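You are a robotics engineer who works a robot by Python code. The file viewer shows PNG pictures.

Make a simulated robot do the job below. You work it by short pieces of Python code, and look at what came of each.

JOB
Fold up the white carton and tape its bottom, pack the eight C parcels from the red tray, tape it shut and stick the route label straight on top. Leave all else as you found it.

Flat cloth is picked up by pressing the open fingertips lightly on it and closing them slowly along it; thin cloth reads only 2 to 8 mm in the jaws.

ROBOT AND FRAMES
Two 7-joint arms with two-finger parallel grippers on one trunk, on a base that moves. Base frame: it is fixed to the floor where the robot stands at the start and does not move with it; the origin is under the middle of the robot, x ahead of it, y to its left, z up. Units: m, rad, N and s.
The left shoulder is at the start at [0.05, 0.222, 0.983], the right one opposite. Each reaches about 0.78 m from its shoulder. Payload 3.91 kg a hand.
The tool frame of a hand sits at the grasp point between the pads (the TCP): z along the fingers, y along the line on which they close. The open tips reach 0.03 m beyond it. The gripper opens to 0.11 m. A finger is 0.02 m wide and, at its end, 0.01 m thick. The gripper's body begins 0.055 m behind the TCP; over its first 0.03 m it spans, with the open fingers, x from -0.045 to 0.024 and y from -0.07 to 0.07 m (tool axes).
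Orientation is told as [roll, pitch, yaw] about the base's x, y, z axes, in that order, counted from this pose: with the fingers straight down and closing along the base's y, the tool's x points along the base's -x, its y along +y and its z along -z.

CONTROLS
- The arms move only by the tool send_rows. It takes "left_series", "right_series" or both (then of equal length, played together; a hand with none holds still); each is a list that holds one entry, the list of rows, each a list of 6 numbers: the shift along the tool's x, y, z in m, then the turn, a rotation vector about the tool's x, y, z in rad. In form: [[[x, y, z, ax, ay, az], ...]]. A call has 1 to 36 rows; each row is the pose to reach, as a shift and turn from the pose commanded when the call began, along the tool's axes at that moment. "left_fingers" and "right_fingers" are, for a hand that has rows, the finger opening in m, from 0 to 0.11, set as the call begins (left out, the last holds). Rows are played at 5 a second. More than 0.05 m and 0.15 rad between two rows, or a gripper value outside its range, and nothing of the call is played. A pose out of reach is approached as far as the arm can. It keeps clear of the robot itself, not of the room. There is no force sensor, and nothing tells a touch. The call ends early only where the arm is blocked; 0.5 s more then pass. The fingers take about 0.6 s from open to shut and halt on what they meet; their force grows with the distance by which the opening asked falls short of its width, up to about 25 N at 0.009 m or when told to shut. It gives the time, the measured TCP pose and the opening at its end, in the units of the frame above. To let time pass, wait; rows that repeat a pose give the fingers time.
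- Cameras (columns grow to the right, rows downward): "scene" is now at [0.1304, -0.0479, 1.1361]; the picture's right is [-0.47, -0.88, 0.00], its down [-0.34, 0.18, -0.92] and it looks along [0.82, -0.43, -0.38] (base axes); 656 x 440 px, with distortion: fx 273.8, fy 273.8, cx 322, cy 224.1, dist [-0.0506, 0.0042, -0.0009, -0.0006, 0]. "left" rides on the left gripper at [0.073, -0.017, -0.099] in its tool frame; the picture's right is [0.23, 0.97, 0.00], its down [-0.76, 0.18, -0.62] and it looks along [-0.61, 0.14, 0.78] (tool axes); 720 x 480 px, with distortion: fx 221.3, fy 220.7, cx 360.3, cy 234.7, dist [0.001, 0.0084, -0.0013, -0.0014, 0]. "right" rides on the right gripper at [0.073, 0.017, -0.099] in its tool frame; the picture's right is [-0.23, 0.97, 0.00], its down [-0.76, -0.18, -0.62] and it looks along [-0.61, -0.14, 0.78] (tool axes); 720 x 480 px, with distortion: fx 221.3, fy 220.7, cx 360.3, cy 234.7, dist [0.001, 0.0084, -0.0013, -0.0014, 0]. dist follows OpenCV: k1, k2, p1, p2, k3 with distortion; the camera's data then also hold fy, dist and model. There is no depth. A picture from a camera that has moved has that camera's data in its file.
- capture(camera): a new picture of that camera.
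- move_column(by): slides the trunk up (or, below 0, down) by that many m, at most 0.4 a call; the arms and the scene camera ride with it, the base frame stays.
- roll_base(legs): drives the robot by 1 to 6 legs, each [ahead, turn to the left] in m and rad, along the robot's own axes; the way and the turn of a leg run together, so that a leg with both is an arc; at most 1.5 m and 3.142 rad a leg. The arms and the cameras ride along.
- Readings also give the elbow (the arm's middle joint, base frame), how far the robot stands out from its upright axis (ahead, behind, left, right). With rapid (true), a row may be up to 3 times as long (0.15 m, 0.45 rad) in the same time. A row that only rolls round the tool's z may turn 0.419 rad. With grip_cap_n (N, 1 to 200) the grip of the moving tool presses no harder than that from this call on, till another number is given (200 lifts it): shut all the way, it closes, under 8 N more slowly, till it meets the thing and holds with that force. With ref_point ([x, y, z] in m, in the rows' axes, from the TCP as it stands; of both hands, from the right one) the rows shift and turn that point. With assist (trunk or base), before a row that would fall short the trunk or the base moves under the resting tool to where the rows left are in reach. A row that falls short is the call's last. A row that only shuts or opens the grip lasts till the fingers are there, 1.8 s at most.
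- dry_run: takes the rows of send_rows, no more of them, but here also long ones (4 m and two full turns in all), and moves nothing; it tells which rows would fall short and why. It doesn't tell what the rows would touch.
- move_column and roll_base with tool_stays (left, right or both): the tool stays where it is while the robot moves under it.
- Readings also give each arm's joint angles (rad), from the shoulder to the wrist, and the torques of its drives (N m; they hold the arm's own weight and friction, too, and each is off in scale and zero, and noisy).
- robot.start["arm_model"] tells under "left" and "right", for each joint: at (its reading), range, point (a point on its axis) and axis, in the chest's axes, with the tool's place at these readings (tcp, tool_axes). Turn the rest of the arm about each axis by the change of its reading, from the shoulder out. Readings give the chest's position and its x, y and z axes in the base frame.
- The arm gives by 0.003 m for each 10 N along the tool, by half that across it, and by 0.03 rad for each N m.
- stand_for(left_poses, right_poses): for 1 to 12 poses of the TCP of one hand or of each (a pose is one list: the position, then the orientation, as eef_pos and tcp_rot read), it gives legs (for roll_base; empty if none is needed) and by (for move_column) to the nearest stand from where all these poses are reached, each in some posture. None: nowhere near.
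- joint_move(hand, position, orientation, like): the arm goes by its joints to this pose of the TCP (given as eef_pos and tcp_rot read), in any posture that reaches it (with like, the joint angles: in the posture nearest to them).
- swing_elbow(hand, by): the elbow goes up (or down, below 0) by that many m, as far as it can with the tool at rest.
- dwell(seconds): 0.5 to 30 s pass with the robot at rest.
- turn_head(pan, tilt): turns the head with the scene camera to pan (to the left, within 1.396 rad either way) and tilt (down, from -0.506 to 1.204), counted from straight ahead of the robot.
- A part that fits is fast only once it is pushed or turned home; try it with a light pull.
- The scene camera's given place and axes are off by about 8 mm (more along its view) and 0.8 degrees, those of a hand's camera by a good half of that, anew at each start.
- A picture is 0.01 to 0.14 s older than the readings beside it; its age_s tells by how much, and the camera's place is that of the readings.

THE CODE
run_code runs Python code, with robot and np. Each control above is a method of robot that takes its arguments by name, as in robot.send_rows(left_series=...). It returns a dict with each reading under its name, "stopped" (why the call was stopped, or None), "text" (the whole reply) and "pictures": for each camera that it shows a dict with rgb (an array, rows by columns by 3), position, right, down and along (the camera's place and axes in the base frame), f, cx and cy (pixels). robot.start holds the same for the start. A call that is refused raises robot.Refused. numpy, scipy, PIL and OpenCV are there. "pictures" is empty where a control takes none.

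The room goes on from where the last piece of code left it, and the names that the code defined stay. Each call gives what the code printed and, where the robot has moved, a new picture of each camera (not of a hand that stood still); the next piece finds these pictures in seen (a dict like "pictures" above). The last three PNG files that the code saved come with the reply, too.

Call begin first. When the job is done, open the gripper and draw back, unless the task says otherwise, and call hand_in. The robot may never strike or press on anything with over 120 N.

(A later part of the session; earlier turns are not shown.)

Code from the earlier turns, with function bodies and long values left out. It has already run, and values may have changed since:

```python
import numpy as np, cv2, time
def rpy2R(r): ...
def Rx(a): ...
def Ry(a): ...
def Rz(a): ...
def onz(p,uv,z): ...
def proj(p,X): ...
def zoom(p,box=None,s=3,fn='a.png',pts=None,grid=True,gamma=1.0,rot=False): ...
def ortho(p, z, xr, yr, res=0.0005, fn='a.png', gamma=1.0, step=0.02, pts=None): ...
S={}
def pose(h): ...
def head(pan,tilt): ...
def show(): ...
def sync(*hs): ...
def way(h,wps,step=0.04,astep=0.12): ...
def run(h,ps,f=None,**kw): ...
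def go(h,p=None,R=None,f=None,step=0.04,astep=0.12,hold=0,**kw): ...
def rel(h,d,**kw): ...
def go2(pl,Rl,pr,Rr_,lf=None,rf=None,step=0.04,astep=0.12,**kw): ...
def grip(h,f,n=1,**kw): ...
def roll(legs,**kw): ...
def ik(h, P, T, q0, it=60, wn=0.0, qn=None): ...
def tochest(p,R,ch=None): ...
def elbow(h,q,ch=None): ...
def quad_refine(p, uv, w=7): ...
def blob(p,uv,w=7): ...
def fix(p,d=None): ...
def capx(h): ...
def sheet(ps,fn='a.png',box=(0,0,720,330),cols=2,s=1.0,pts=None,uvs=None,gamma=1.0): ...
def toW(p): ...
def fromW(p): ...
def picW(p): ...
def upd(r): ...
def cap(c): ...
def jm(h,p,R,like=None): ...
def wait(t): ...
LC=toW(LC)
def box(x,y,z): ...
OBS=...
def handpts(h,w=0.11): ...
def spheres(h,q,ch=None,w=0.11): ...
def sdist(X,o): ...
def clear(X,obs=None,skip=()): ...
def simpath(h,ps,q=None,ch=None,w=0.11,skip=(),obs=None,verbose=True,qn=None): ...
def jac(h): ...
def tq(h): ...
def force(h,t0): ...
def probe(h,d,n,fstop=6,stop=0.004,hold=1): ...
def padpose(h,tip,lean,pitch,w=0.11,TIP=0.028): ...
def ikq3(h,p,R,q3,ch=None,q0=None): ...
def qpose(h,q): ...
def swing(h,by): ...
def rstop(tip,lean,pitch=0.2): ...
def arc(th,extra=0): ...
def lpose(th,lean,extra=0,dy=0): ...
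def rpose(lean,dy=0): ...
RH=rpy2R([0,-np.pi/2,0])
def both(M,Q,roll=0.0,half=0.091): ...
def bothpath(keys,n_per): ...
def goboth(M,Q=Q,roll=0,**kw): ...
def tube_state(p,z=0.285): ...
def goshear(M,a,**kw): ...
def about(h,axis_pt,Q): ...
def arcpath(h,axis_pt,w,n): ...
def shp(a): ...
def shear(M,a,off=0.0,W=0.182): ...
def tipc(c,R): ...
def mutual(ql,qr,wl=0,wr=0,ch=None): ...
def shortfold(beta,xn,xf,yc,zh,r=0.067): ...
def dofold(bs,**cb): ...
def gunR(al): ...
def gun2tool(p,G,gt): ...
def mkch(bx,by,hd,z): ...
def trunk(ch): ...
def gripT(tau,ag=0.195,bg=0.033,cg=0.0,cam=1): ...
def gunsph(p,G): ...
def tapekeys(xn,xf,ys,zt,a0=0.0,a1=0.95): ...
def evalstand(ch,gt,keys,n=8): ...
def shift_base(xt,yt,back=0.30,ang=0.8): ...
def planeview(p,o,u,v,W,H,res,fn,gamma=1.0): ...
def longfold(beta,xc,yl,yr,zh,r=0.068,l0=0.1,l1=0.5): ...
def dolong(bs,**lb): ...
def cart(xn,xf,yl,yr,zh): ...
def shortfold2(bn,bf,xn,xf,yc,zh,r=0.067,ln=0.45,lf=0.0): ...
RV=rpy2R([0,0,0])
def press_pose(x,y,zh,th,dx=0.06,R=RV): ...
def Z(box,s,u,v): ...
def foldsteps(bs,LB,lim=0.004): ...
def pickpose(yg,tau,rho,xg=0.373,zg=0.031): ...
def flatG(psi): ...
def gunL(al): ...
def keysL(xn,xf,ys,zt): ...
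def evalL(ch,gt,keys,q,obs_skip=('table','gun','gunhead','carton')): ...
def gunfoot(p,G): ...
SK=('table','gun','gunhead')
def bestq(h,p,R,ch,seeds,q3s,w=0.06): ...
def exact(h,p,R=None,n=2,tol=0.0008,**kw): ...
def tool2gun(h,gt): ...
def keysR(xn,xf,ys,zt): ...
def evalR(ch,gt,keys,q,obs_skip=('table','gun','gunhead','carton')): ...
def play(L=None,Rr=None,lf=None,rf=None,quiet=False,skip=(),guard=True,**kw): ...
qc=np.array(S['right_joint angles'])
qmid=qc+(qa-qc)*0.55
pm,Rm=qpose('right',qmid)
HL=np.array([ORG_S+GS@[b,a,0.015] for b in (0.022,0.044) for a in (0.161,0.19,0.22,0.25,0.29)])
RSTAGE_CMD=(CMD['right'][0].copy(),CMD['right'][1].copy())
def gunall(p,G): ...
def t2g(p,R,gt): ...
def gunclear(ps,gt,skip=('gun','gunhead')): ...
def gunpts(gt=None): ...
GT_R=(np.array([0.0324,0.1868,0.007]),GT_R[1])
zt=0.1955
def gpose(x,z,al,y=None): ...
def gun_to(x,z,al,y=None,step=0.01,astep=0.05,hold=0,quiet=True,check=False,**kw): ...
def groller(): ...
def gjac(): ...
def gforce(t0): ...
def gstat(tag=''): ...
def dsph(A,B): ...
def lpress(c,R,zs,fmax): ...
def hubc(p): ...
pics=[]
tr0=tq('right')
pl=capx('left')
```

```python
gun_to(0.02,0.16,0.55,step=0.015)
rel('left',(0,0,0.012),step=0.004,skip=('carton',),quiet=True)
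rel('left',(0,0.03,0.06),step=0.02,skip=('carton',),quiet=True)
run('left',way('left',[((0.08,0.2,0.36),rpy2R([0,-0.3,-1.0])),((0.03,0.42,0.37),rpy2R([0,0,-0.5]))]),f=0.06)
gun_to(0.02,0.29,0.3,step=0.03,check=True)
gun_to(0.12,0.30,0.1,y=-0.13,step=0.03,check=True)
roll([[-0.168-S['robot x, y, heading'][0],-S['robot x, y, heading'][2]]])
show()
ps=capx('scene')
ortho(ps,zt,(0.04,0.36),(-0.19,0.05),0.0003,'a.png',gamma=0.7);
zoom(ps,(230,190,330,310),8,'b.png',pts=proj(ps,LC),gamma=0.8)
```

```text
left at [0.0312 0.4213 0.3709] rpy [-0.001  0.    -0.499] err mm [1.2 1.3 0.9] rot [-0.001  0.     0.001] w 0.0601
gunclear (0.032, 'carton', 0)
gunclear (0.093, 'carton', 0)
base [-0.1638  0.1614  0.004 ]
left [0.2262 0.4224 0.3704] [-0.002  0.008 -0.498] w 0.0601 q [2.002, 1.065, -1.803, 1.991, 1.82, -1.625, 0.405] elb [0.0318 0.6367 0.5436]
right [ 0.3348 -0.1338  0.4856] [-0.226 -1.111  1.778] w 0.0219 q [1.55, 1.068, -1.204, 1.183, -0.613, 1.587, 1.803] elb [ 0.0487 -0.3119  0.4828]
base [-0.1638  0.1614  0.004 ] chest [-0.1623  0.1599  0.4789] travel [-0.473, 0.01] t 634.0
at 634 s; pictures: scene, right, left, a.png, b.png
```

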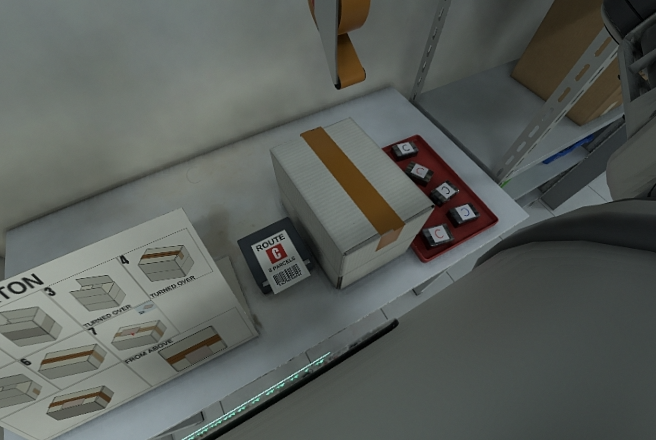

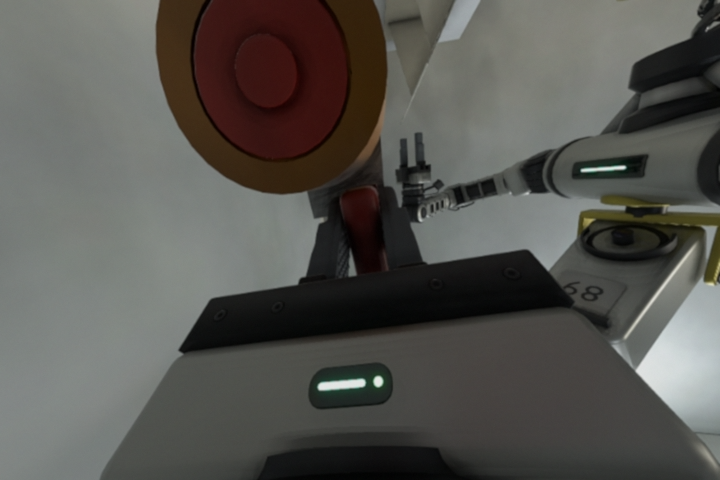

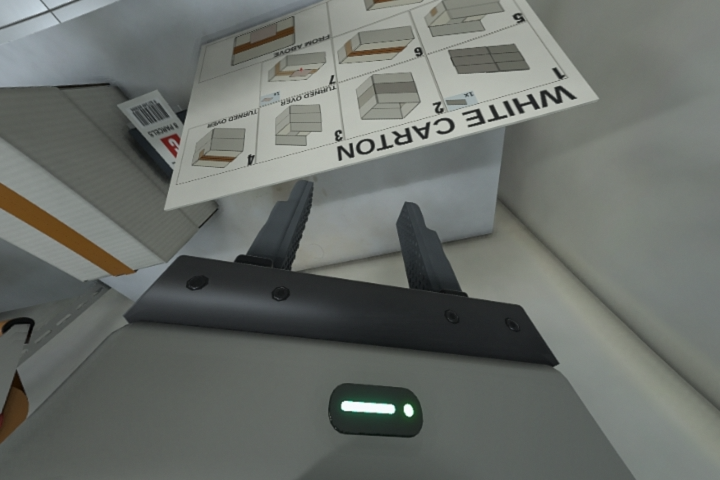

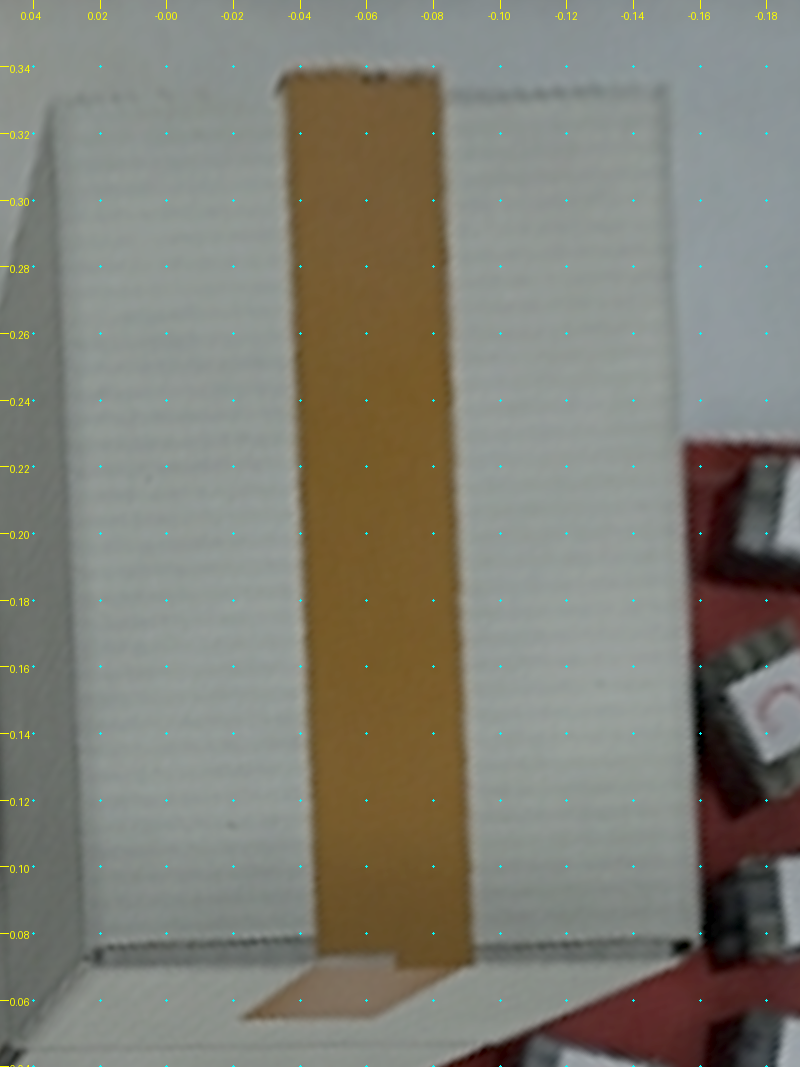

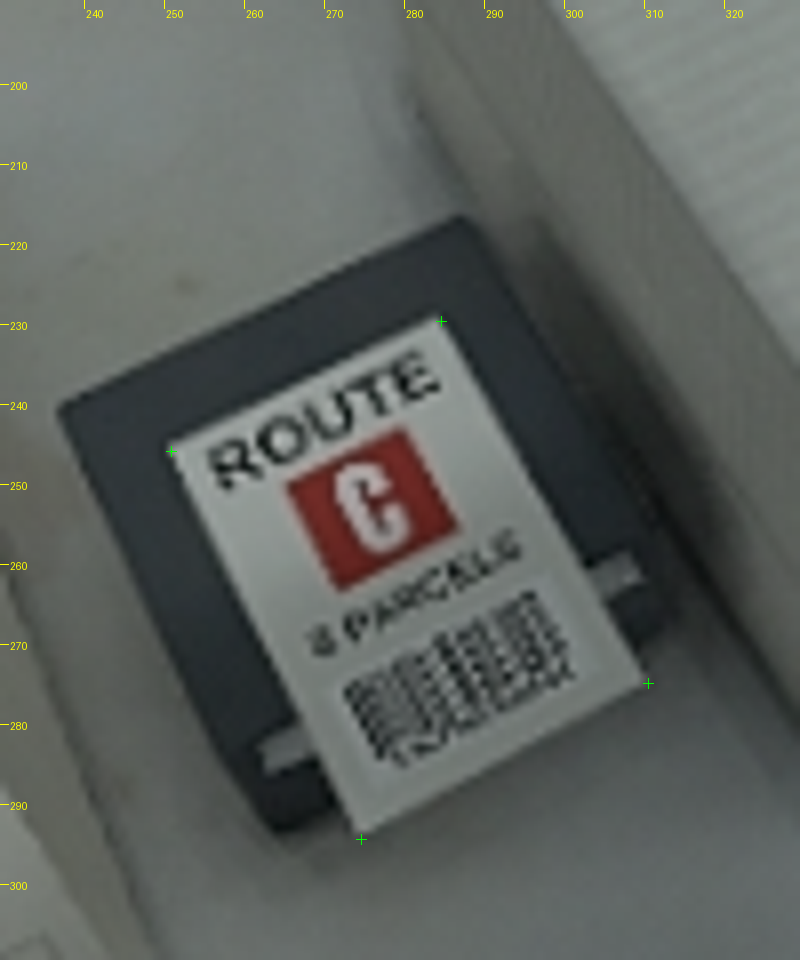

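```python
OBS['carton']=box((0.068,0.337),(-0.162,0.034),(0,0.197))
pP,RP=RSTAGE_CMD
pth=way('right',[gun2tool((0.27,0.0,0.29),gunR(0.1),GT_R),((0.33,0.08,0.42),RP),(pP+[0,-0.03,0.33],RP),(pP+[0,0,0.20],RP)])
simpath('right',pth,w=0.022); print(gunclear(pth,GT_R))
run('right',pth)
swing('right',0.05)
go('right',pP+[0,0,0.08],RP,step=0.03)
go('right',pP+[0,0,0.015],RP,step=0.02)
show(); print(clear(spheres('right',S['right_joint angles'],w=0.022),skip=SK))
```

```text
right n 34 ikerr 0.000 margin 0.47 clear (0.037, 'card', 33) q [ 1.41  0.12 -1.58  1.33 -1.93  1.1   0.5 ]
(0.05, 'card', 32)
right at [0.3553 0.246  0.236 ] rpy [ 0.005  0.453 -2.364] err mm [-3.8  0.5  0. ] rot [-0.001 -0.005  0.   ] w 0.0219
right q [1.48, 0.119, -1.705, 1.34, -1.864, 1.016, 0.548] elb [ 0.1824 -0.074   0.4549] (0.035, 'card')
right at [0.3554 0.2455 0.1172] rpy [ 0.006  0.453 -2.366] err mm [-3.7 -0.   1.2] rot [-0.002 -0.006 -0.002] w 0.0219
right at [0.3536 0.2459 0.0537] rpy [ 0.004  0.451 -2.365] err mm [-5.5  0.4  2.7] rot [-0.002 -0.003 -0.   ] w 0.0219
  near: right (0.016, 'cardleg')
left [0.2231 0.423  0.3708] [-0.002  0.003 -0.496] w 0.0601 q [1.96, 1.072, -1.773, 1.998, 1.798, -1.627, 0.41] elb [0.0305 0.6383 0.5433]
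right [0.3536 0.2459 0.0537] [ 0.004  0.451 -2.365] w 0.0219 q [1.124, -0.04, -1.824, 0.904, -2.007, 0.7, 0.412] elb [ 0.1503 -0.0264  0.3539]
base [-0.1641  0.1614  0.004 ] chest [-0.1632  0.1618  0.4852] travel [-0.479, 0.004] t 645.4
(0.016, 'cardleg')
at 645 s; pictures: scene, right
```

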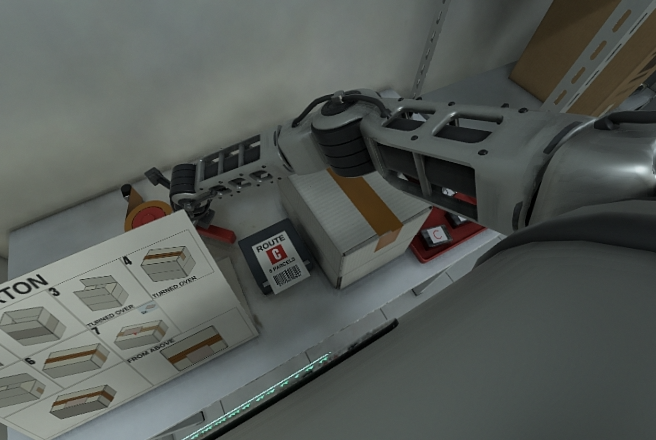

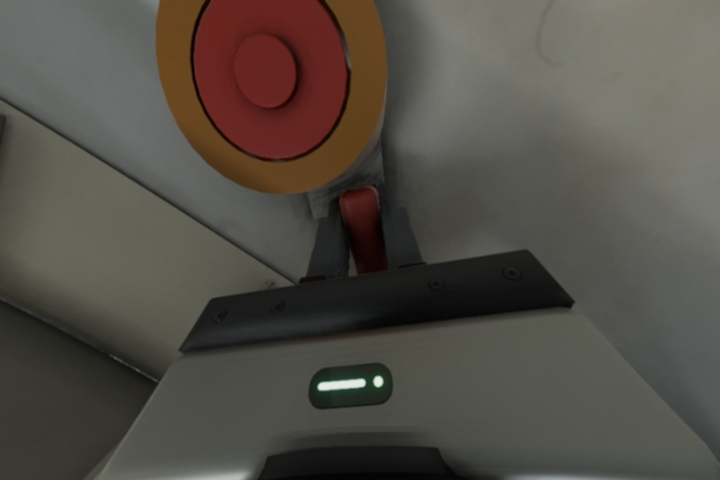

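```python
t0=tq('right')
go('right',pP+[0.004,0,0.005],RP,step=0.006,quiet=True)
exact('right',(0.3594,0.245,0.0355),RP,step=0.004,n=1) if False else None
go('right',pP+[0.004,0,-0.002],RP,step=0.004,hold=1); print(force('right',t0))
grip('right',0.06,n=4)
go('right',pP+[0.004,0,0.08],RP,step=0.02,quiet=True)
pr=capx('right')
go('right',pP+[0.004,0,0.20],RP,step=0.03,quiet=True)
go('right',pP+[0,-0.03,0.33],RP,step=0.03,quiet=True)
go('right',(0.30,-0.02,0.40),RP)
zoom(pr,(220,0,500,300),3,'a.png',gamma=0.7,pts=proj(pr,HL))
```

```text
right at [0.3588 0.2465 0.0364] rpy [ 0.005  0.451 -2.364] err mm [-4.3  1.   2.4] rot [-0.003 -0.004  0.   ] w 0.0219
  near: right (0.016, 'cardleg')
[-3.3786 -3.1499  4.4218]
right at [0.3593 0.2462 0.0354] rpy [ 0.004  0.453 -2.365] err mm [-3.8  0.7  1.4] rot [-0.    -0.005 -0.   ] w 0.06
  near: right (0.017, 'cardleg')
right at [ 0.2963 -0.0195  0.4008] rpy [ 0.005  0.455 -2.364] err mm [-3.7  0.5  0.8] rot [ 0.    -0.007  0.   ] w 0.06
at 655 s; pictures: scene, right, a.png
```

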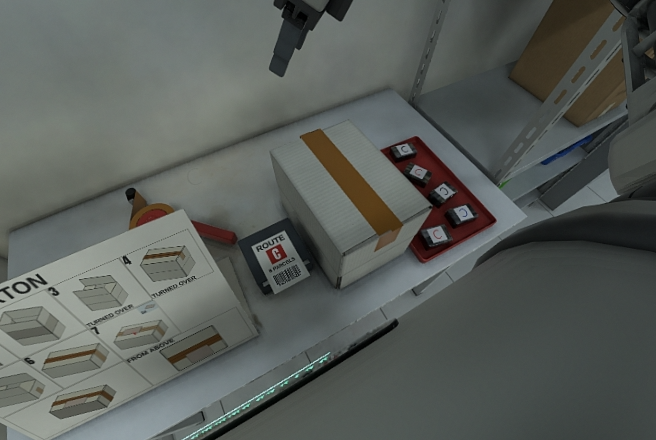

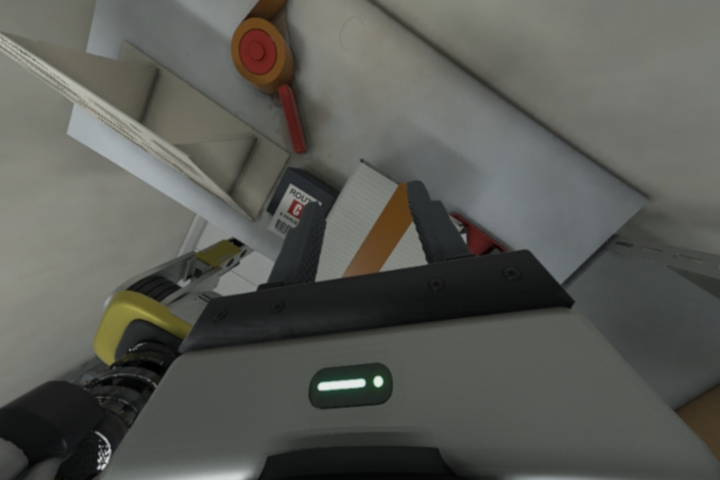

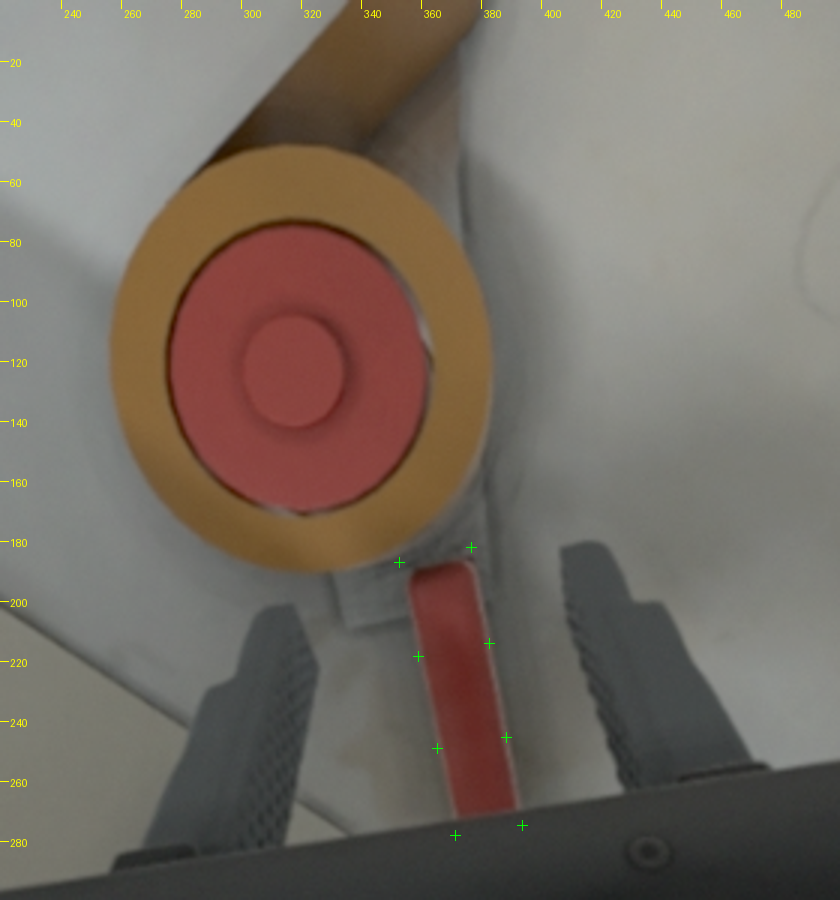

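```python
sync()
def squeeze(M,p,d,t=0.6,yaw=0.0):
    Q=Rz(yaw)@Ry(p-np.pi/2); M=np.array(M,float); e=Rz(yaw)@np.array([0,1.,0])
    return tipc(M+d*e,Q@Rx(-t)@rpy2R([0,0,-np.pi/2])),tipc(M-d*e,Q@Rx(t)@rpy2R([0,0,np.pi/2]))
def keypath(fn,keys,ns):
    out=[fn(*keys[0])]
    for a,b,n in zip(keys[:-1],keys[1:],ns):
        for k in range(1,n+1): out.append(fn(*(np.array(a)+(np.array(b)-np.array(a))*k/n)))
    return out
yc=-0.066; p0=0.45
sq=lambda x,z,p,d: squeeze((x,yc,z),p,d)
K1=[(0.20,0.145,p0,0.102),(0.20,0.22,p0,0.102),(0.21,0.22,p0+np.pi/2,0.102),(0.25,0.14,p0+np.pi/2,0.102)]
P1=keypath(sq,K1,[2,10,3])
def fg(x,z,p,d):
    R=Ry(p)@RH
    return (np.array([x,yc+d,z]),R),(np.array([x,yc-d,z]),R)
K2=[(0.125,0.17,0.35,0.091),(0.125,0.25,0.35,0.091),(0.2,0.28,0.35+np.pi/2,0.091),(0.23,0.18,0.35+np.pi/2,0.091)]
P2=keypath(fg,K2,[2,10,3])
for cz in (0.485,0.40):
  for bx in (-0.168,-0.25):
    ch=mkch(bx,yc,0,cz)
    for nm,P in (('sq',P1),('fg',P2)):
      for i,h in enumerate(('left','right')):
        for fam,s in (('B',np.array([1.2,0.9,-1.3,1.9,1.7,-1.2,0.0 if nm=='sq' else 1.0])),('A',np.array([1.2,0.9,-1.3,1.9,1.7-np.pi,1.2,np.pi*0.9 if nm=='sq' else -2.1]))):
          if h=='left' and fam=='A': continue
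          if nm=='sq' and h=='right': s=s+np.array([0,0,0,0,0,0,-1.0 if fam=='B' else -0.7])
          q,e=ik(h,*tochest(*P[-3][i],ch),s)
          qs,me,mm,w=simpath(h,[p[i] for p in P[::-1]],q=q,ch=ch,w=0.055,skip=('carton','table','gun','gunhead'),verbose=False)
          ct=min(min(clear(spheres(h,q,ch,0.055)[:-16],trunk(ch))[0],clear(spheres(h,q,ch,0.055)[-8:],trunk(ch))[0]) for q in qs)
          print(cz,bx,nm,h,fam,'e %.3f m %.2f'%(me,mm),w,'tr %.3f'%ct,'s6 %.2f'%min(abs(q[5]) for q in qs),np.round(qs[-1],2))
```

```text
0.485 -0.168 sq left B e 0.000 m 0.09 (0.0, 'card', 2) tr 0.079 s6 0.48 [ 0.2   1.01 -1.17  2.16 -0.75 -0.48  0.17]
0.485 -0.168 sq right B e 0.000 m 0.09 (-0.01, 'shelf', 3) tr 0.079 s6 0.51 [ 0.26  1.02 -1.23  2.16 -0.78 -0.51  0.22]
0.485 -0.168 sq right A e 0.000 m 0.00 (-0.01, 'shelf', 3) tr 0.075 s6 0.33 [-0.35  0.65 -0.46  2.16 -2.86  0.33  1.93]
0.485 -0.168 fg left B e 0.049 m 0.00 (0.074, 'disp', 0) tr -0.031 s6 1.60 [ 1.58 -0.33 -2.57  2.29  0.62 -2.01  3.  ]
0.485 -0.168 fg right B e 0.049 m 0.00 (0.025, 'shelf', 6) tr -0.031 s6 1.60 [ 1.58 -0.33 -2.57  2.29  0.62 -2.01  3.  ]
0.485 -0.168 fg right A e 0.051 m 0.00 (0.025, 'shelf', 6) tr -0.038 s6 1.60 [ 1.6  -0.4  -2.57  2.28 -2.45  2.01 -0.11]
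0.485 -0.25 sq left B e 0.000 m 0.34 (0.0, 'card', 2) tr 0.146 s6 0.33 [ 0.31  0.87 -1.03  1.95 -0.31 -0.33 -0.19]
0.485 -0.25 sq right B e 0.000 m 0.34 (0.05, 'shelf', 4) tr 0.147 s6 0.34 [ 0.35  0.89 -1.08  1.96 -0.37 -0.34 -0.12]
0.485 -0.25 sq right A e 0.000 m 0.00 (0.05, 'shelf', 4) tr 0.131 s6 0.33 [ 0.05  0.71 -0.67  1.95 -2.85  0.33  2.14]
0.485 -0.25 fg left B e 0.000 m 0.10 (0.074, 'disp', 0) tr 0.042 s6 1.51 [ 1.15  0.43 -2.23  2.13 -0.33 -1.82  2.11]
0.485 -0.25 fg right B e 0.000 m 0.10 (0.045, 'shelf', 8) tr 0.042 s6 1.51 [ 1.15  0.43 -2.23  2.13 -0.33 -1.82  2.11]
0.485 -0.25 fg right A e 0.025 m 0.00 (0.045, 'shelf', 8) tr 0.042 s6 1.51 [ 1.54 -0.04 -2.57  2.13 -2.86  1.87 -0.46]
0.4 -0.168 sq left B e 0.024 m 0.00 (-0.009, 'card', 0) tr 0.079 s6 0.61 [ 0.3   1.12 -1.1   2.43 -0.35 -0.61 -0.1 ]
0.4 -0.168 sq right B e 0.024 m 0.00 (-0.018, 'shelf', 3) tr 0.079 s6 0.59 [ 0.17  1.09 -0.95  2.43 -0.27 -0.59 -0.22]
0.4 -0.168 sq right A e 0.024 m 0.00 (-0.018, 'shelf', 3) tr 0.079 s6 0.59 [-0.29  0.73 -0.39  2.43 -2.85  0.59  2.07]
0.4 -0.168 fg left B e 0.048 m 0.00 (0.051, 'card', 0) tr -0.029 s6 1.71 [ 1.8  -0.27 -2.53  2.51  0.6  -2.01  3.  ]
0.4 -0.168 fg right B e 0.048 m 0.00 (0.027, 'shelf', 7) tr -0.029 s6 1.71 [ 1.8  -0.27 -2.53  2.51  0.6  -2.01  3.  ]
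0.4 -0.168 fg right A e 0.048 m 0.00 (0.027, 'shelf', 7) tr -0.036 s6 1.71 [ 1.82 -0.4  -2.57  2.51 -2.44  2.01  0.02]
0.4 -0.25 sq left B e 0.000 m 0.18 (-0.004, 'card', 0) tr 0.152 s6 0.51 [ 0.6   1.03 -1.18  2.19 -0.08 -0.51 -0.2 ]
0.4 -0.25 sq right B e 0.000 m 0.18 (0.043, 'shelf', 4) tr 0.152 s6 0.51 [ 0.65  1.04 -1.24  2.19 -0.12 -0.51 -0.14]
0.4 -0.25 sq right A e 0.000 m 0.00 (0.043, 'shelf', 4) tr 0.144 s6 0.54 [ 0.22  0.86 -0.72  2.19 -2.86  0.54  2.38]
0.4 -0.25 fg left B e 0.005 m 0.00 (0.074, 'disp', 0) tr 0.042 s6 1.62 [ 1.4   0.42 -2.2   2.37 -0.1  -1.93  2.1 ]
0.4 -0.25 fg right B e 0.005 m 0.00 (0.044, 'shelf', 9) tr 0.042 s6 1.62 [ 1.39  0.43 -2.18  2.37 -0.11 -1.93  2.09]
0.4 -0.25 fg right A e 0.005 m 0.00 (0.044, 'shelf', 9) tr 0.042 s6 1.62 [ 1.76  0.06 -2.51  2.37 -2.86  1.88 -0.49]
at 655 s; pictures: none, as the robot has not moved
```

```python
p0=0.12; TOE=0.55
sq=lambda x,z,p,d: squeeze((x,yc,z),p,d,t=TOE)
K1=[(0.135,0.145,p0,0.102),(0.135,0.20,p0,0.102),(0.19,0.262,p0+0.6,0.102),(0.24,0.262,p0+np.pi/2,0.102),(0.24,0.20,p0+np.pi/2,0.102)]
P1=keypath(sq,K1,[2,5,7,3])
K2=[(0.11,0.16,0.3,0.091),(0.11,0.24,0.3,0.091),(0.2,0.26,0.3+np.pi/2,0.091),(0.225,0.18,0.3+np.pi/2,0.091)]
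P2=keypath(fg,K2,[2,10,3])
for cz in (0.485,0.44):
  for bx in (-0.24,-0.29):
    ch=mkch(bx,yc,0,cz)
    for nm,P in (('sq',P1),('fg',P2)):
      for i,h in enumerate(('left','right')):
          s=np.array([1.2,0.9,-1.3,1.9,1.7,-1.2,0.0 if nm=='sq' else 1.0])
          q,e=ik(h,*tochest(*P[-3][i],ch),s)
          qs,me,mm,w=simpath(h,[p[i] for p in P[::-1]],q=q,ch=ch,w=0.055,skip=('carton','table','gun','gunhead'),verbose=False)
          ct=min(min(clear(spheres(h,q,ch,0.055)[:-16],trunk(ch))[0],clear(spheres(h,q,ch,0.055)[-8:],trunk(ch))[0]) for q in qs)
          print(cz,bx,nm,h,'e %.3f m %.2f'%(me,mm),w,'tr %.3f'%ct,'s6 %.2f'%min(abs(q[5]) for q in qs),np.round(qs[-1],2),np.round(qs[0],2))
```

```text
0.485 -0.24 sq left e 0.000 m 0.15 (0.003, 'card', 0) tr 0.062 s6 0.60 [ 0.07  0.89 -1.13  1.99 -1.5  -0.6   0.57] [ 1.16  0.67 -1.3   1.45  1.75 -1.26 -0.88]
0.485 -0.24 sq right e 0.000 m 0.15 (0.039, 'shelf', 3) tr 0.062 s6 0.60 [ 0.07  0.89 -1.13  1.99 -1.5  -0.6   0.57] [ 1.16  0.67 -1.3   1.45  1.75 -1.26 -0.88]
0.485 -0.24 fg left e 0.000 m 0.00 (0.067, 'disp', 15) tr 0.013 s6 1.51 [ 1.05  0.41 -2.26  2.12 -0.45 -1.91  2.11] [ 1.3   0.33 -1.55  1.21  1.59 -1.61  0.88]
0.485 -0.24 fg right e 0.000 m 0.00 (0.04, 'shelf', 8) tr 0.013 s6 1.51 [ 1.05  0.41 -2.26  2.12 -0.45 -1.91  2.11] [ 1.3   0.33 -1.55  1.21  1.59 -1.61  0.88]
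0.485 -0.29 sq left e 0.000 m 0.31 (0.003, 'card', 0) tr 0.098 s6 0.27 [-0.07  0.7  -0.75  1.89 -1.57 -0.27  0.55] [ 1.21  0.53 -1.28  1.15  1.78 -1.33 -1.03]
0.485 -0.29 sq right e 0.000 m 0.31 (0.042, 'tray', 17) tr 0.098 s6 0.27 [-0.07  0.7  -0.75  1.89 -1.57 -0.27  0.55] [ 1.21  0.53 -1.28  1.15  1.78 -1.33 -1.03]
0.485 -0.29 fg left e 0.000 m 0.19 (0.067, 'disp', 15) tr 0.063 s6 1.43 [ 1.1   0.45 -2.18  2.03 -0.4  -1.74  2.09] [ 1.33  0.17 -1.55  0.84  1.59 -1.63  0.67]
0.485 -0.29 fg right e 0.000 m 0.19 (0.069, 'tray', 15) tr 0.063 s6 1.43 [ 1.1   0.45 -2.18  2.03 -0.4  -1.74  2.09] [ 1.33  0.17 -1.55  0.84  1.59 -1.63  0.67]
0.44 -0.24 sq left e 0.000 m 0.05 (0.003, 'card', 0) tr 0.062 s6 0.67 [ 0.21  0.99 -1.23  2.16 -1.28 -0.67  0.41] [ 1.23  0.69 -1.27  1.5   1.78 -1.33 -0.82]
0.44 -0.24 sq right e 0.000 m 0.05 (0.035, 'shelf', 3) tr 0.062 s6 0.67 [ 0.21  0.99 -1.24  2.16 -1.28 -0.67  0.41] [ 1.23  0.69 -1.27  1.5   1.78 -1.33 -0.82]
0.44 -0.24 fg left e 0.000 m 0.00 (0.067, 'disp', 15) tr 0.013 s6 1.57 [ 0.97  0.52 -2.05  2.26 -0.53 -1.89  1.87] [ 1.37  0.35 -1.52  1.27  1.64 -1.68  0.92]
0.44 -0.24 fg right e 0.000 m 0.00 (0.038, 'shelf', 8) tr 0.013 s6 1.57 [ 0.97  0.52 -2.05  2.26 -0.53 -1.89  1.87] [ 1.37  0.35 -1.52  1.27  1.64 -1.68  0.92]
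0.44 -0.29 sq left e 0.000 m 0.22 (0.003, 'card', 0) tr 0.106 s6 0.45 [ 0.13  0.88 -0.97  2.05 -1.17 -0.45  0.31] [ 1.27  0.55 -1.26  1.2   1.8  -1.39 -0.96]
0.44 -0.29 sq right e 0.000 m 0.21 (0.042, 'tray', 17) tr 0.106 s6 0.45 [ 0.13  0.88 -0.98  2.05 -1.17 -0.45  0.31] [ 1.28  0.55 -1.26  1.2   1.8  -1.39 -0.96]
0.44 -0.29 fg left e 0.000 m 0.14 (0.067, 'disp', 15) tr 0.063 s6 1.49 [ 1.23  0.46 -2.18  2.17 -0.3  -1.8   2.07] [ 1.4   0.21 -1.52  0.92  1.63 -1.71  0.72]
0.44 -0.29 fg right e 0.000 m 0.14 (0.069, 'tray', 15) tr 0.063 s6 1.49 [ 1.23  0.46 -2.18  2.17 -0.3  -1.8   2.07] [ 1.4   0.21 -1.52  0.92  1.63 -1.71  0.72]
at 655 s; pictures: none, as the robot has not moved
```

```python
go('right',None,None,f=0.0,hold=3,quiet=True)
jm('right',pm,Rm,like=qmid)
jm('right',(0.29,-0.06,0.41),RV,like=qc)
go2((0.2,0.30,0.39),rpy2R([0,0,-0.8]),(0.2,0.02,0.39),rpy2R([0,0,0.8]),lf=0.055,rf=0.055)
show()
def base_check(wps):
    z=S['chest position'][2]; worst=(9,)
    for a,b in zip(wps[:-1],wps[1:]):
        for s in np.linspace(0,1,9):
            v=np.array(a)+(np.array(b)-np.array(a))*s; ch=mkch(v[0],v[1],v[2],z)
            for h in('left','right'):
                c=clear(spheres(h,S[h+'_joint angles'],ch,0.06))
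                if c[0]<worst[0]: worst=c+(h,np.round(v,2))
    return worst
def shift_plan(xt,yt,back=0.36,ang=0.8):
    b=S['robot x, y, heading']; x0=min(b[0],-0.165-back); dy=yt-b[1]; a=np.sign(dy)*min(ang,np.arctan2(abs(dy),0.16)); x1=x0+dy/np.tan(a)
    return [tuple(b),(x0,b[1],0),(x0,b[1],a),(x1,yt,a),(x1,yt,0),(xt,yt,0)]
w=shift_plan(-0.27,-0.07); print(np.round(w,2)); print(base_check(w))
```

```text
right at [0.383  0.0771 0.61  ] [-1.729 -0.298  2.512] q [1.834, 0.922, -1.595, 1.822, -0.161, -0.028, 0.661]
right at [ 0.2888 -0.0609  0.4113] [-0.002 -0.003  0.001] q [1.922, 0.833, -1.676, 1.693, 1.82, -1.695, 0.869]
left at [0.2001 0.2987 0.3908] rpy [ 0.006 -0.001 -0.805] err mm [ 0.1 -1.3  0.8] rot [ 0.003 -0.005 -0.005] w 0.0549
right at [0.1997 0.0201 0.3891] rpy [ 0.001 -0.004  0.805] err mm [-0.3  0.1 -0.9] rot [ 0.004 -0.002  0.005] w 0.0553
left [0.2001 0.2987 0.3908] [ 0.006 -0.001 -0.805] w 0.0549 q [1.95, 0.737, -1.681, 2.047, 1.881, -1.574, 0.483] elb [0.1005 0.5692 0.5761]
right [0.1997 0.0201 0.3891] [ 0.001 -0.004  0.805] w 0.0553 q [1.852, 0.771, -1.573, 2.061, 1.838, -1.641, 0.501] elb [ 0.1066 -0.2506  0.5521]
base [-0.1641  0.1614  0.004 ] chest [-0.1652  0.1625  0.4892] travel [-0.482, 0.001] t 663.5
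[[-0.16  0.16  0.  ]
 [-0.52  0.16  0.  ]
 [-0.52  0.16 -0.8 ]
 [-0.3  -0.07 -0.8 ]
 [-0.3  -0.07  0.  ]
 [-0.27 -0.07  0.  ]]
(0.067, 'shelf', 'right', array([-0.27, -0.07,  0.  ]))
at 663 s; pictures: scene, right, left
```

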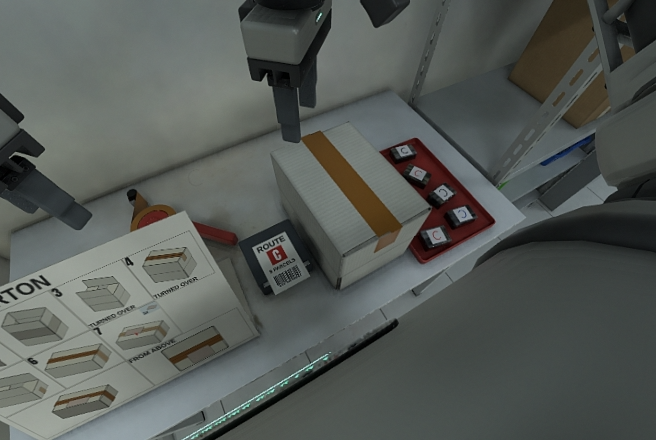

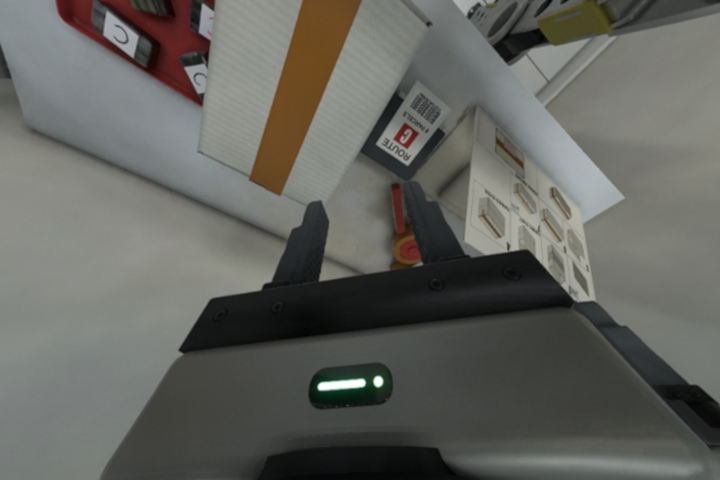

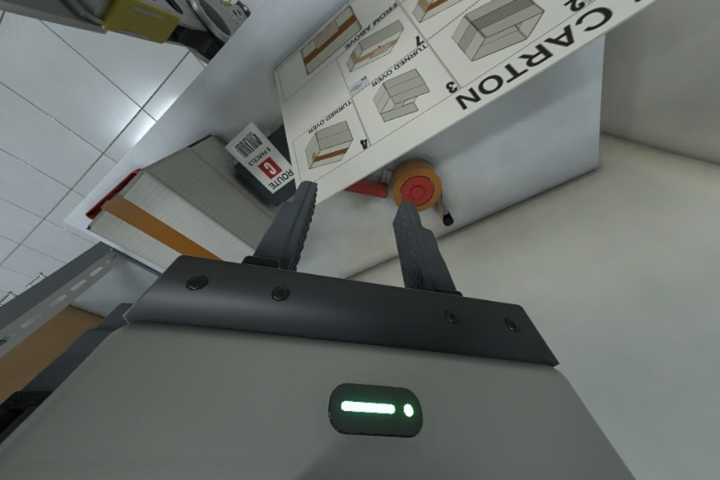

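```python
shift_base(-0.27,-0.07,back=0.36)
head(0.0,0.95); wait(0.5); sync()
show()
ps=capx('scene')
uv=proj(ps,LC); c=uv.mean(0)
zoom(ps,(c[0]-50,c[1]-50,c[0]+50,c[1]+50),8,'b.png',pts=uv,gamma=0.8)
zoom(ps,(230,100,420,300),5,'a.png',gamma=0.7)
```

```text
base [-0.5244  0.1618  0.004 ]
base [-0.5228  0.1608 -0.796 ]
base [-0.299  -0.0748 -0.799 ]
base [-0.2919 -0.0719  0.    ]
base [-0.2747 -0.0732 -0.003 ]
left [0.0913 0.0608 0.3903] [ 0.003 -0.002 -0.814] w 0.0549 q [1.948, 0.738, -1.679, 2.047, 1.88, -1.574, 0.483] elb [-0.0039  0.3324  0.5753]
right [ 0.0899 -0.2186  0.3884] [ 0.004 -0.004  0.792] w 0.0553 q [1.848, 0.773, -1.573, 2.059, 1.838, -1.642, 0.501] elb [-0.0058 -0.4895  0.5503]
base [-0.2746 -0.0732 -0.003 ] chest [-0.2741 -0.0735  0.4896] travel [-0.483, -0.001] t 676.8
at 677 s; pictures: scene, right, left, b.png, a.png
```

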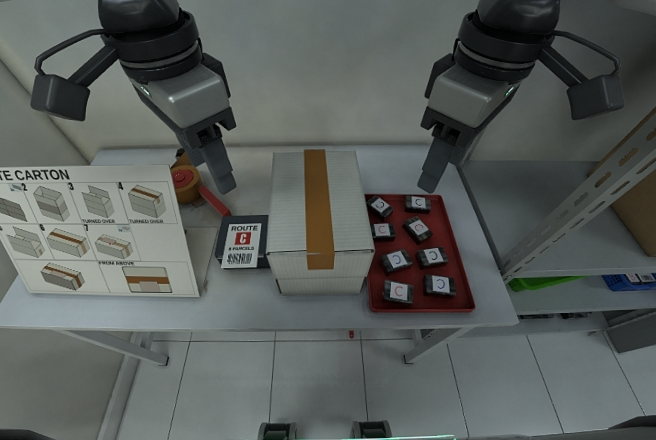

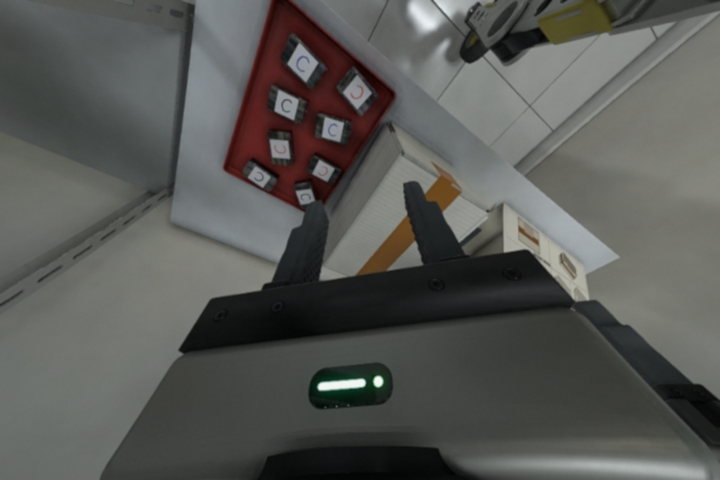

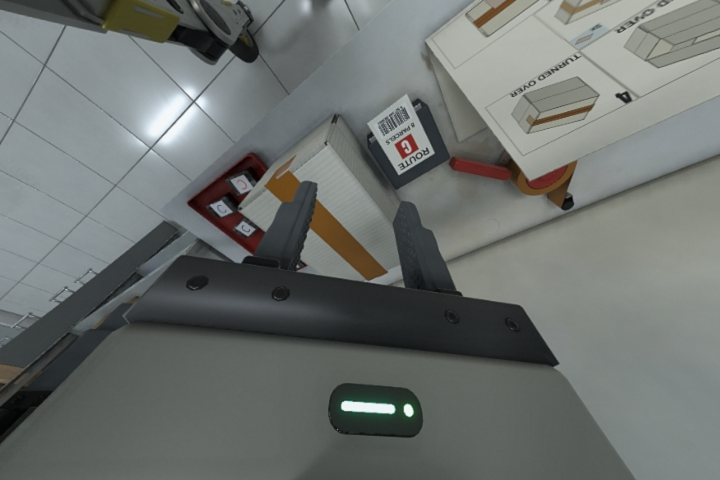

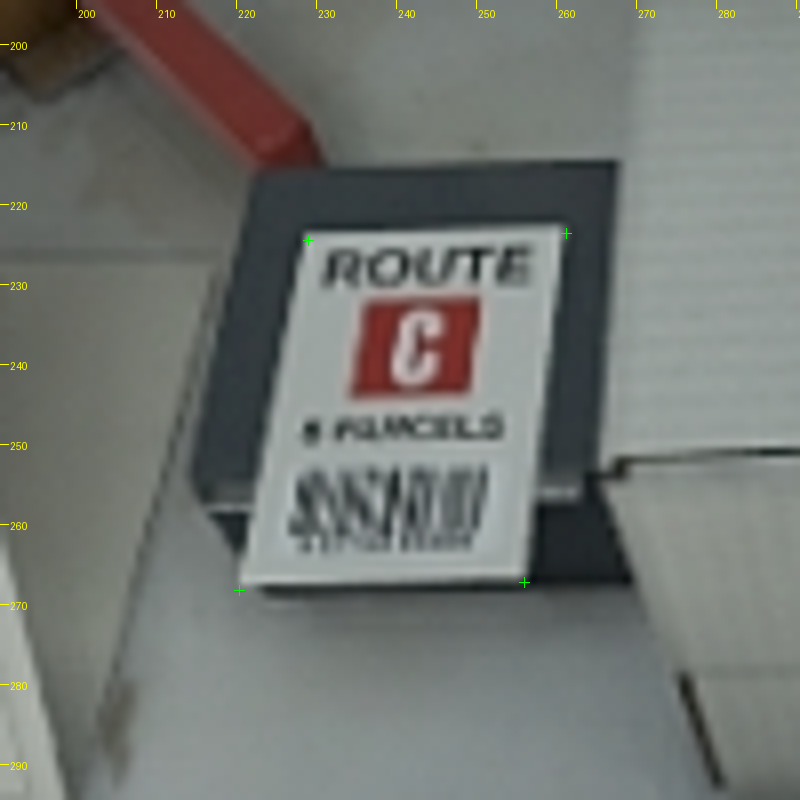

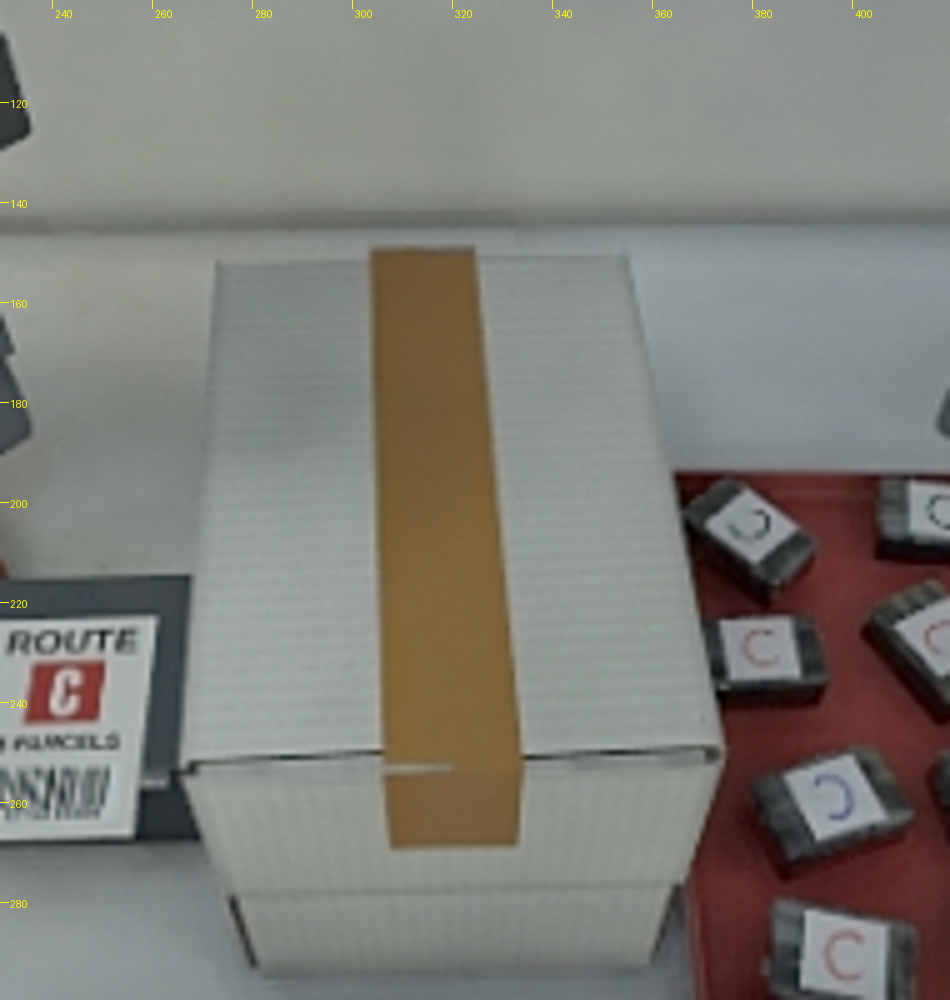

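```python
b=(230,100)
cs=[onz(ps,Z(b,5,*uv),z) for uv,z in (((181,770),0.19),((724,752),0.19),((216,262),0.195),((628,255),0.195))]
print(np.round(cs,4)); cs=np.array(cs)
yc=-0.0665; BY=0.03
sq=lambda x,y,z,p,d,yaw=0.0: squeeze((x,y,z),p,d,t=TOE,yaw=yaw)
l,r=sq(0.135,yc,0.30,1.4,0.14); go2(*l,*r)
P=keypath(sq,[(0.135,yc,0.30,1.4,0.14),(0.125,yc,0.22,0.6,0.135),(0.12,yc,0.16,p0,0.13)],[8,6])[1:]
for i,h in enumerate(('left','right')): simpath(h,[p[i] for p in P],w=0.055)
play([p[0] for p in P],[p[1] for p in P]); show()
```

```text
[[ 0.0754  0.0234  0.19  ]
 [ 0.0791 -0.1627  0.19  ]
 [ 0.3323  0.0333  0.195 ]
 [ 0.3334 -0.1516  0.195 ]]
left at [0.1315 0.0833 0.3153] rpy [ 0.197 -0.541 -1.673] err mm [-0.7 -0.1 -0.7] rot [0.    0.002 0.   ] w 0.0549
right at [ 0.1323 -0.2162  0.3157] rpy [-0.201 -0.538  1.67 ] err mm [ 0.1  0.2 -0.3] rot [-0.003 -0.001 -0.005] w 0.0553
left n 14 ikerr 0.000 margin 0.15 clear (0.017, 'carton', 13) q [ 0.41  1.04 -1.46  2.   -1.45 -0.74  0.73]
right n 14 ikerr 0.000 margin 0.15 clear (0.022, 'carton', 13) q [ 0.31  0.99 -1.34  2.   -1.44 -0.68  0.66]
left at [0.1023 0.0728 0.1614] rpy [ 1.472 -0.064 -2.12 ] err mm [-1.6 -0.6 -0.5] rot [-0.003 -0.002 -0.002] w 0.0549
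right at [ 0.1023 -0.2056  0.1611] rpy [-1.475 -0.064  2.116] err mm [-1.6  0.8 -0.8] rot [ 0.005 -0.005 -0.002] w 0.0553
  near: left (0.017, 'carton')
left [0.1023 0.0728 0.1614] [ 1.472 -0.064 -2.12 ] w 0.0549 q [0.426, 1.042, -1.489, 1.991, -1.457, -0.747, 0.742] elb [-0.1548  0.3947  0.338 ]
right [ 0.1023 -0.2056  0.1611] [-1.475 -0.064  2.116] w 0.0553 q [0.33, 0.99, -1.372, 1.991, -1.443, -0.698, 0.668] elb [-0.1639 -0.5345  0.3203]
base [-0.2746 -0.0732 -0.003 ] chest [-0.274  -0.0735  0.49  ] travel [-0.483, -0.001] t 682.9
at 683 s; pictures: scene, right, left
```

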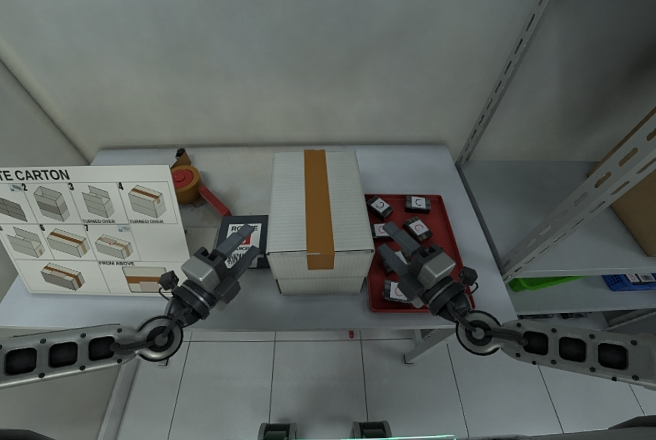

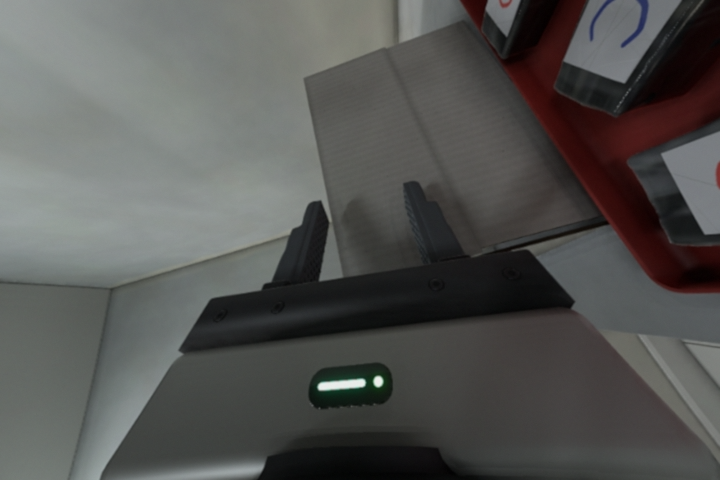

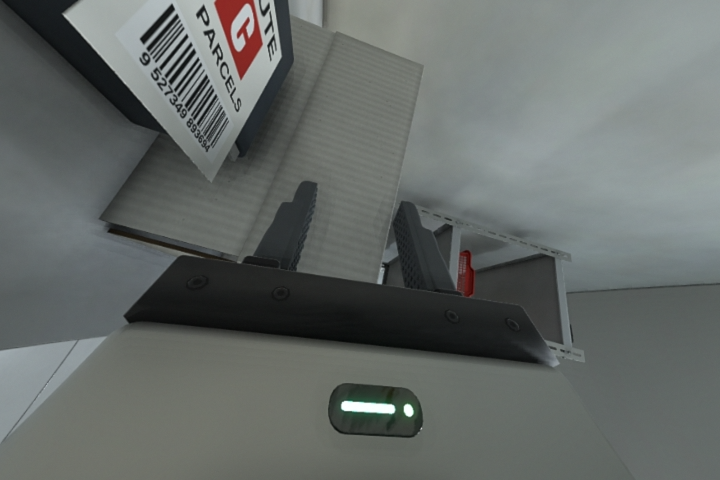

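```python
yc=-0.067; BY=0.04
l,r=sq(0.14,yc,0.146,p0,0.113,BY); go2(*l,*r,step=0.01,skip=('carton',),quiet=True)
tl0,tr0=tq('left'),tq('right')
def sqstat(l,r,tag=''):
    print(tag,'L',np.round((pose('left')[0]-l[0])*1000,1),np.round(force('left',tl0),1),'R',np.round((pose('right')[0]-r[0])*1000,1),np.round(force('right',tr0),1))
sqstat(l,r)
for d in (0.106,0.103,0.1005,0.098,0.096):
    l,r=sq(0.14,yc,0.146,p0,d,BY); go2(*l,*r,step=0.004,skip=('carton',),quiet=True); sqstat(l,r,d); D=d
    if (force('left',tl0)[1]-force('right',tr0)[1])/2>7.5: break
```

```text
L [-0.  -1.2 -1.1] [-0. -0. -0.] R [-0.6  0.1 -0.1] [-0. -0. -0.]
0.106 L [ 0.   1.5 -0.7] [-1.2  5.5  2. ] R [-0.9 -2.5  0.1] [-0.  -4.6 -0.3]
0.103 L [-0.1  4.9 -2.1] [-1.3 10.6  2. ] R [-0.2 -5.2 -0.4] [ 1.9 -8.9  0. ]
at 686 s; pictures: scene, right, left
```

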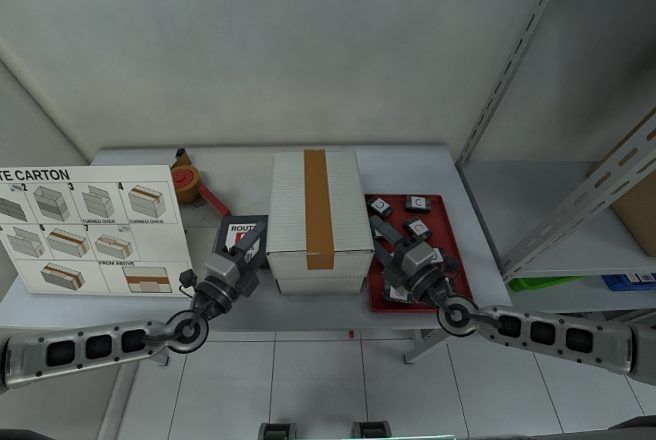

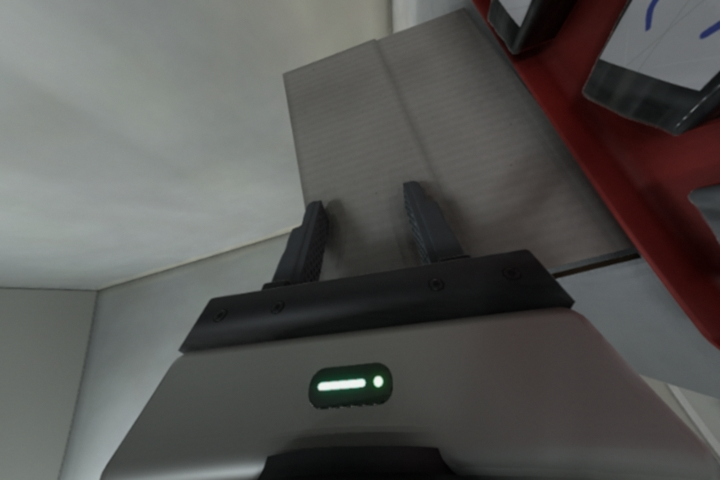

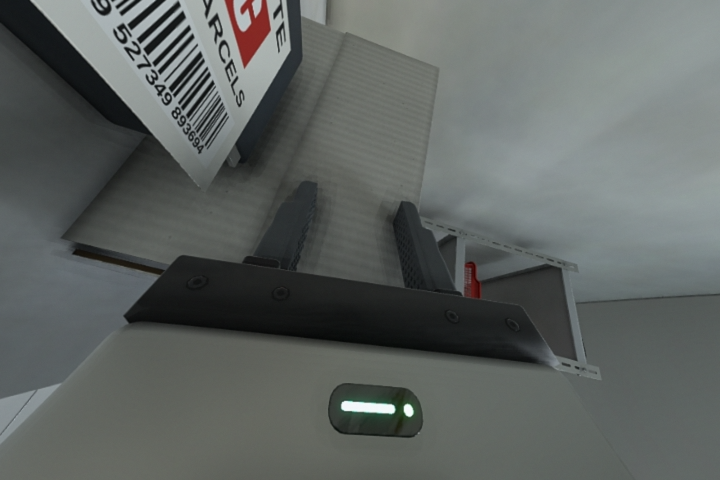

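```python
def playsq(keys,ns,**kw):
    P=keypath(sq,keys,ns)[1:]
    ok=play([p[0] for p in P],[p[1] for p in P],skip=('carton',),quiet=True,**kw); sqstat(*P[-1]); return ok
pl0=capx('left')
playsq([(0.14,yc,0.146,p0,D,BY),(0.14,yc,0.18,p0,D,BY)],[5])
pl=capx('left'); pr=capx('right')
sheet([pl0,pl],'a.png',box=(40,0,520,300),s=2,gamma=0.7)
```

```text
L [-0.2  3.5 -1. ] [-1.9  8.3  0.7] R [ 0.3 -4.2 -0. ] [ 2.2 -7.6 -2. ]
at 687 s; pictures: scene, right, left, a.png
```

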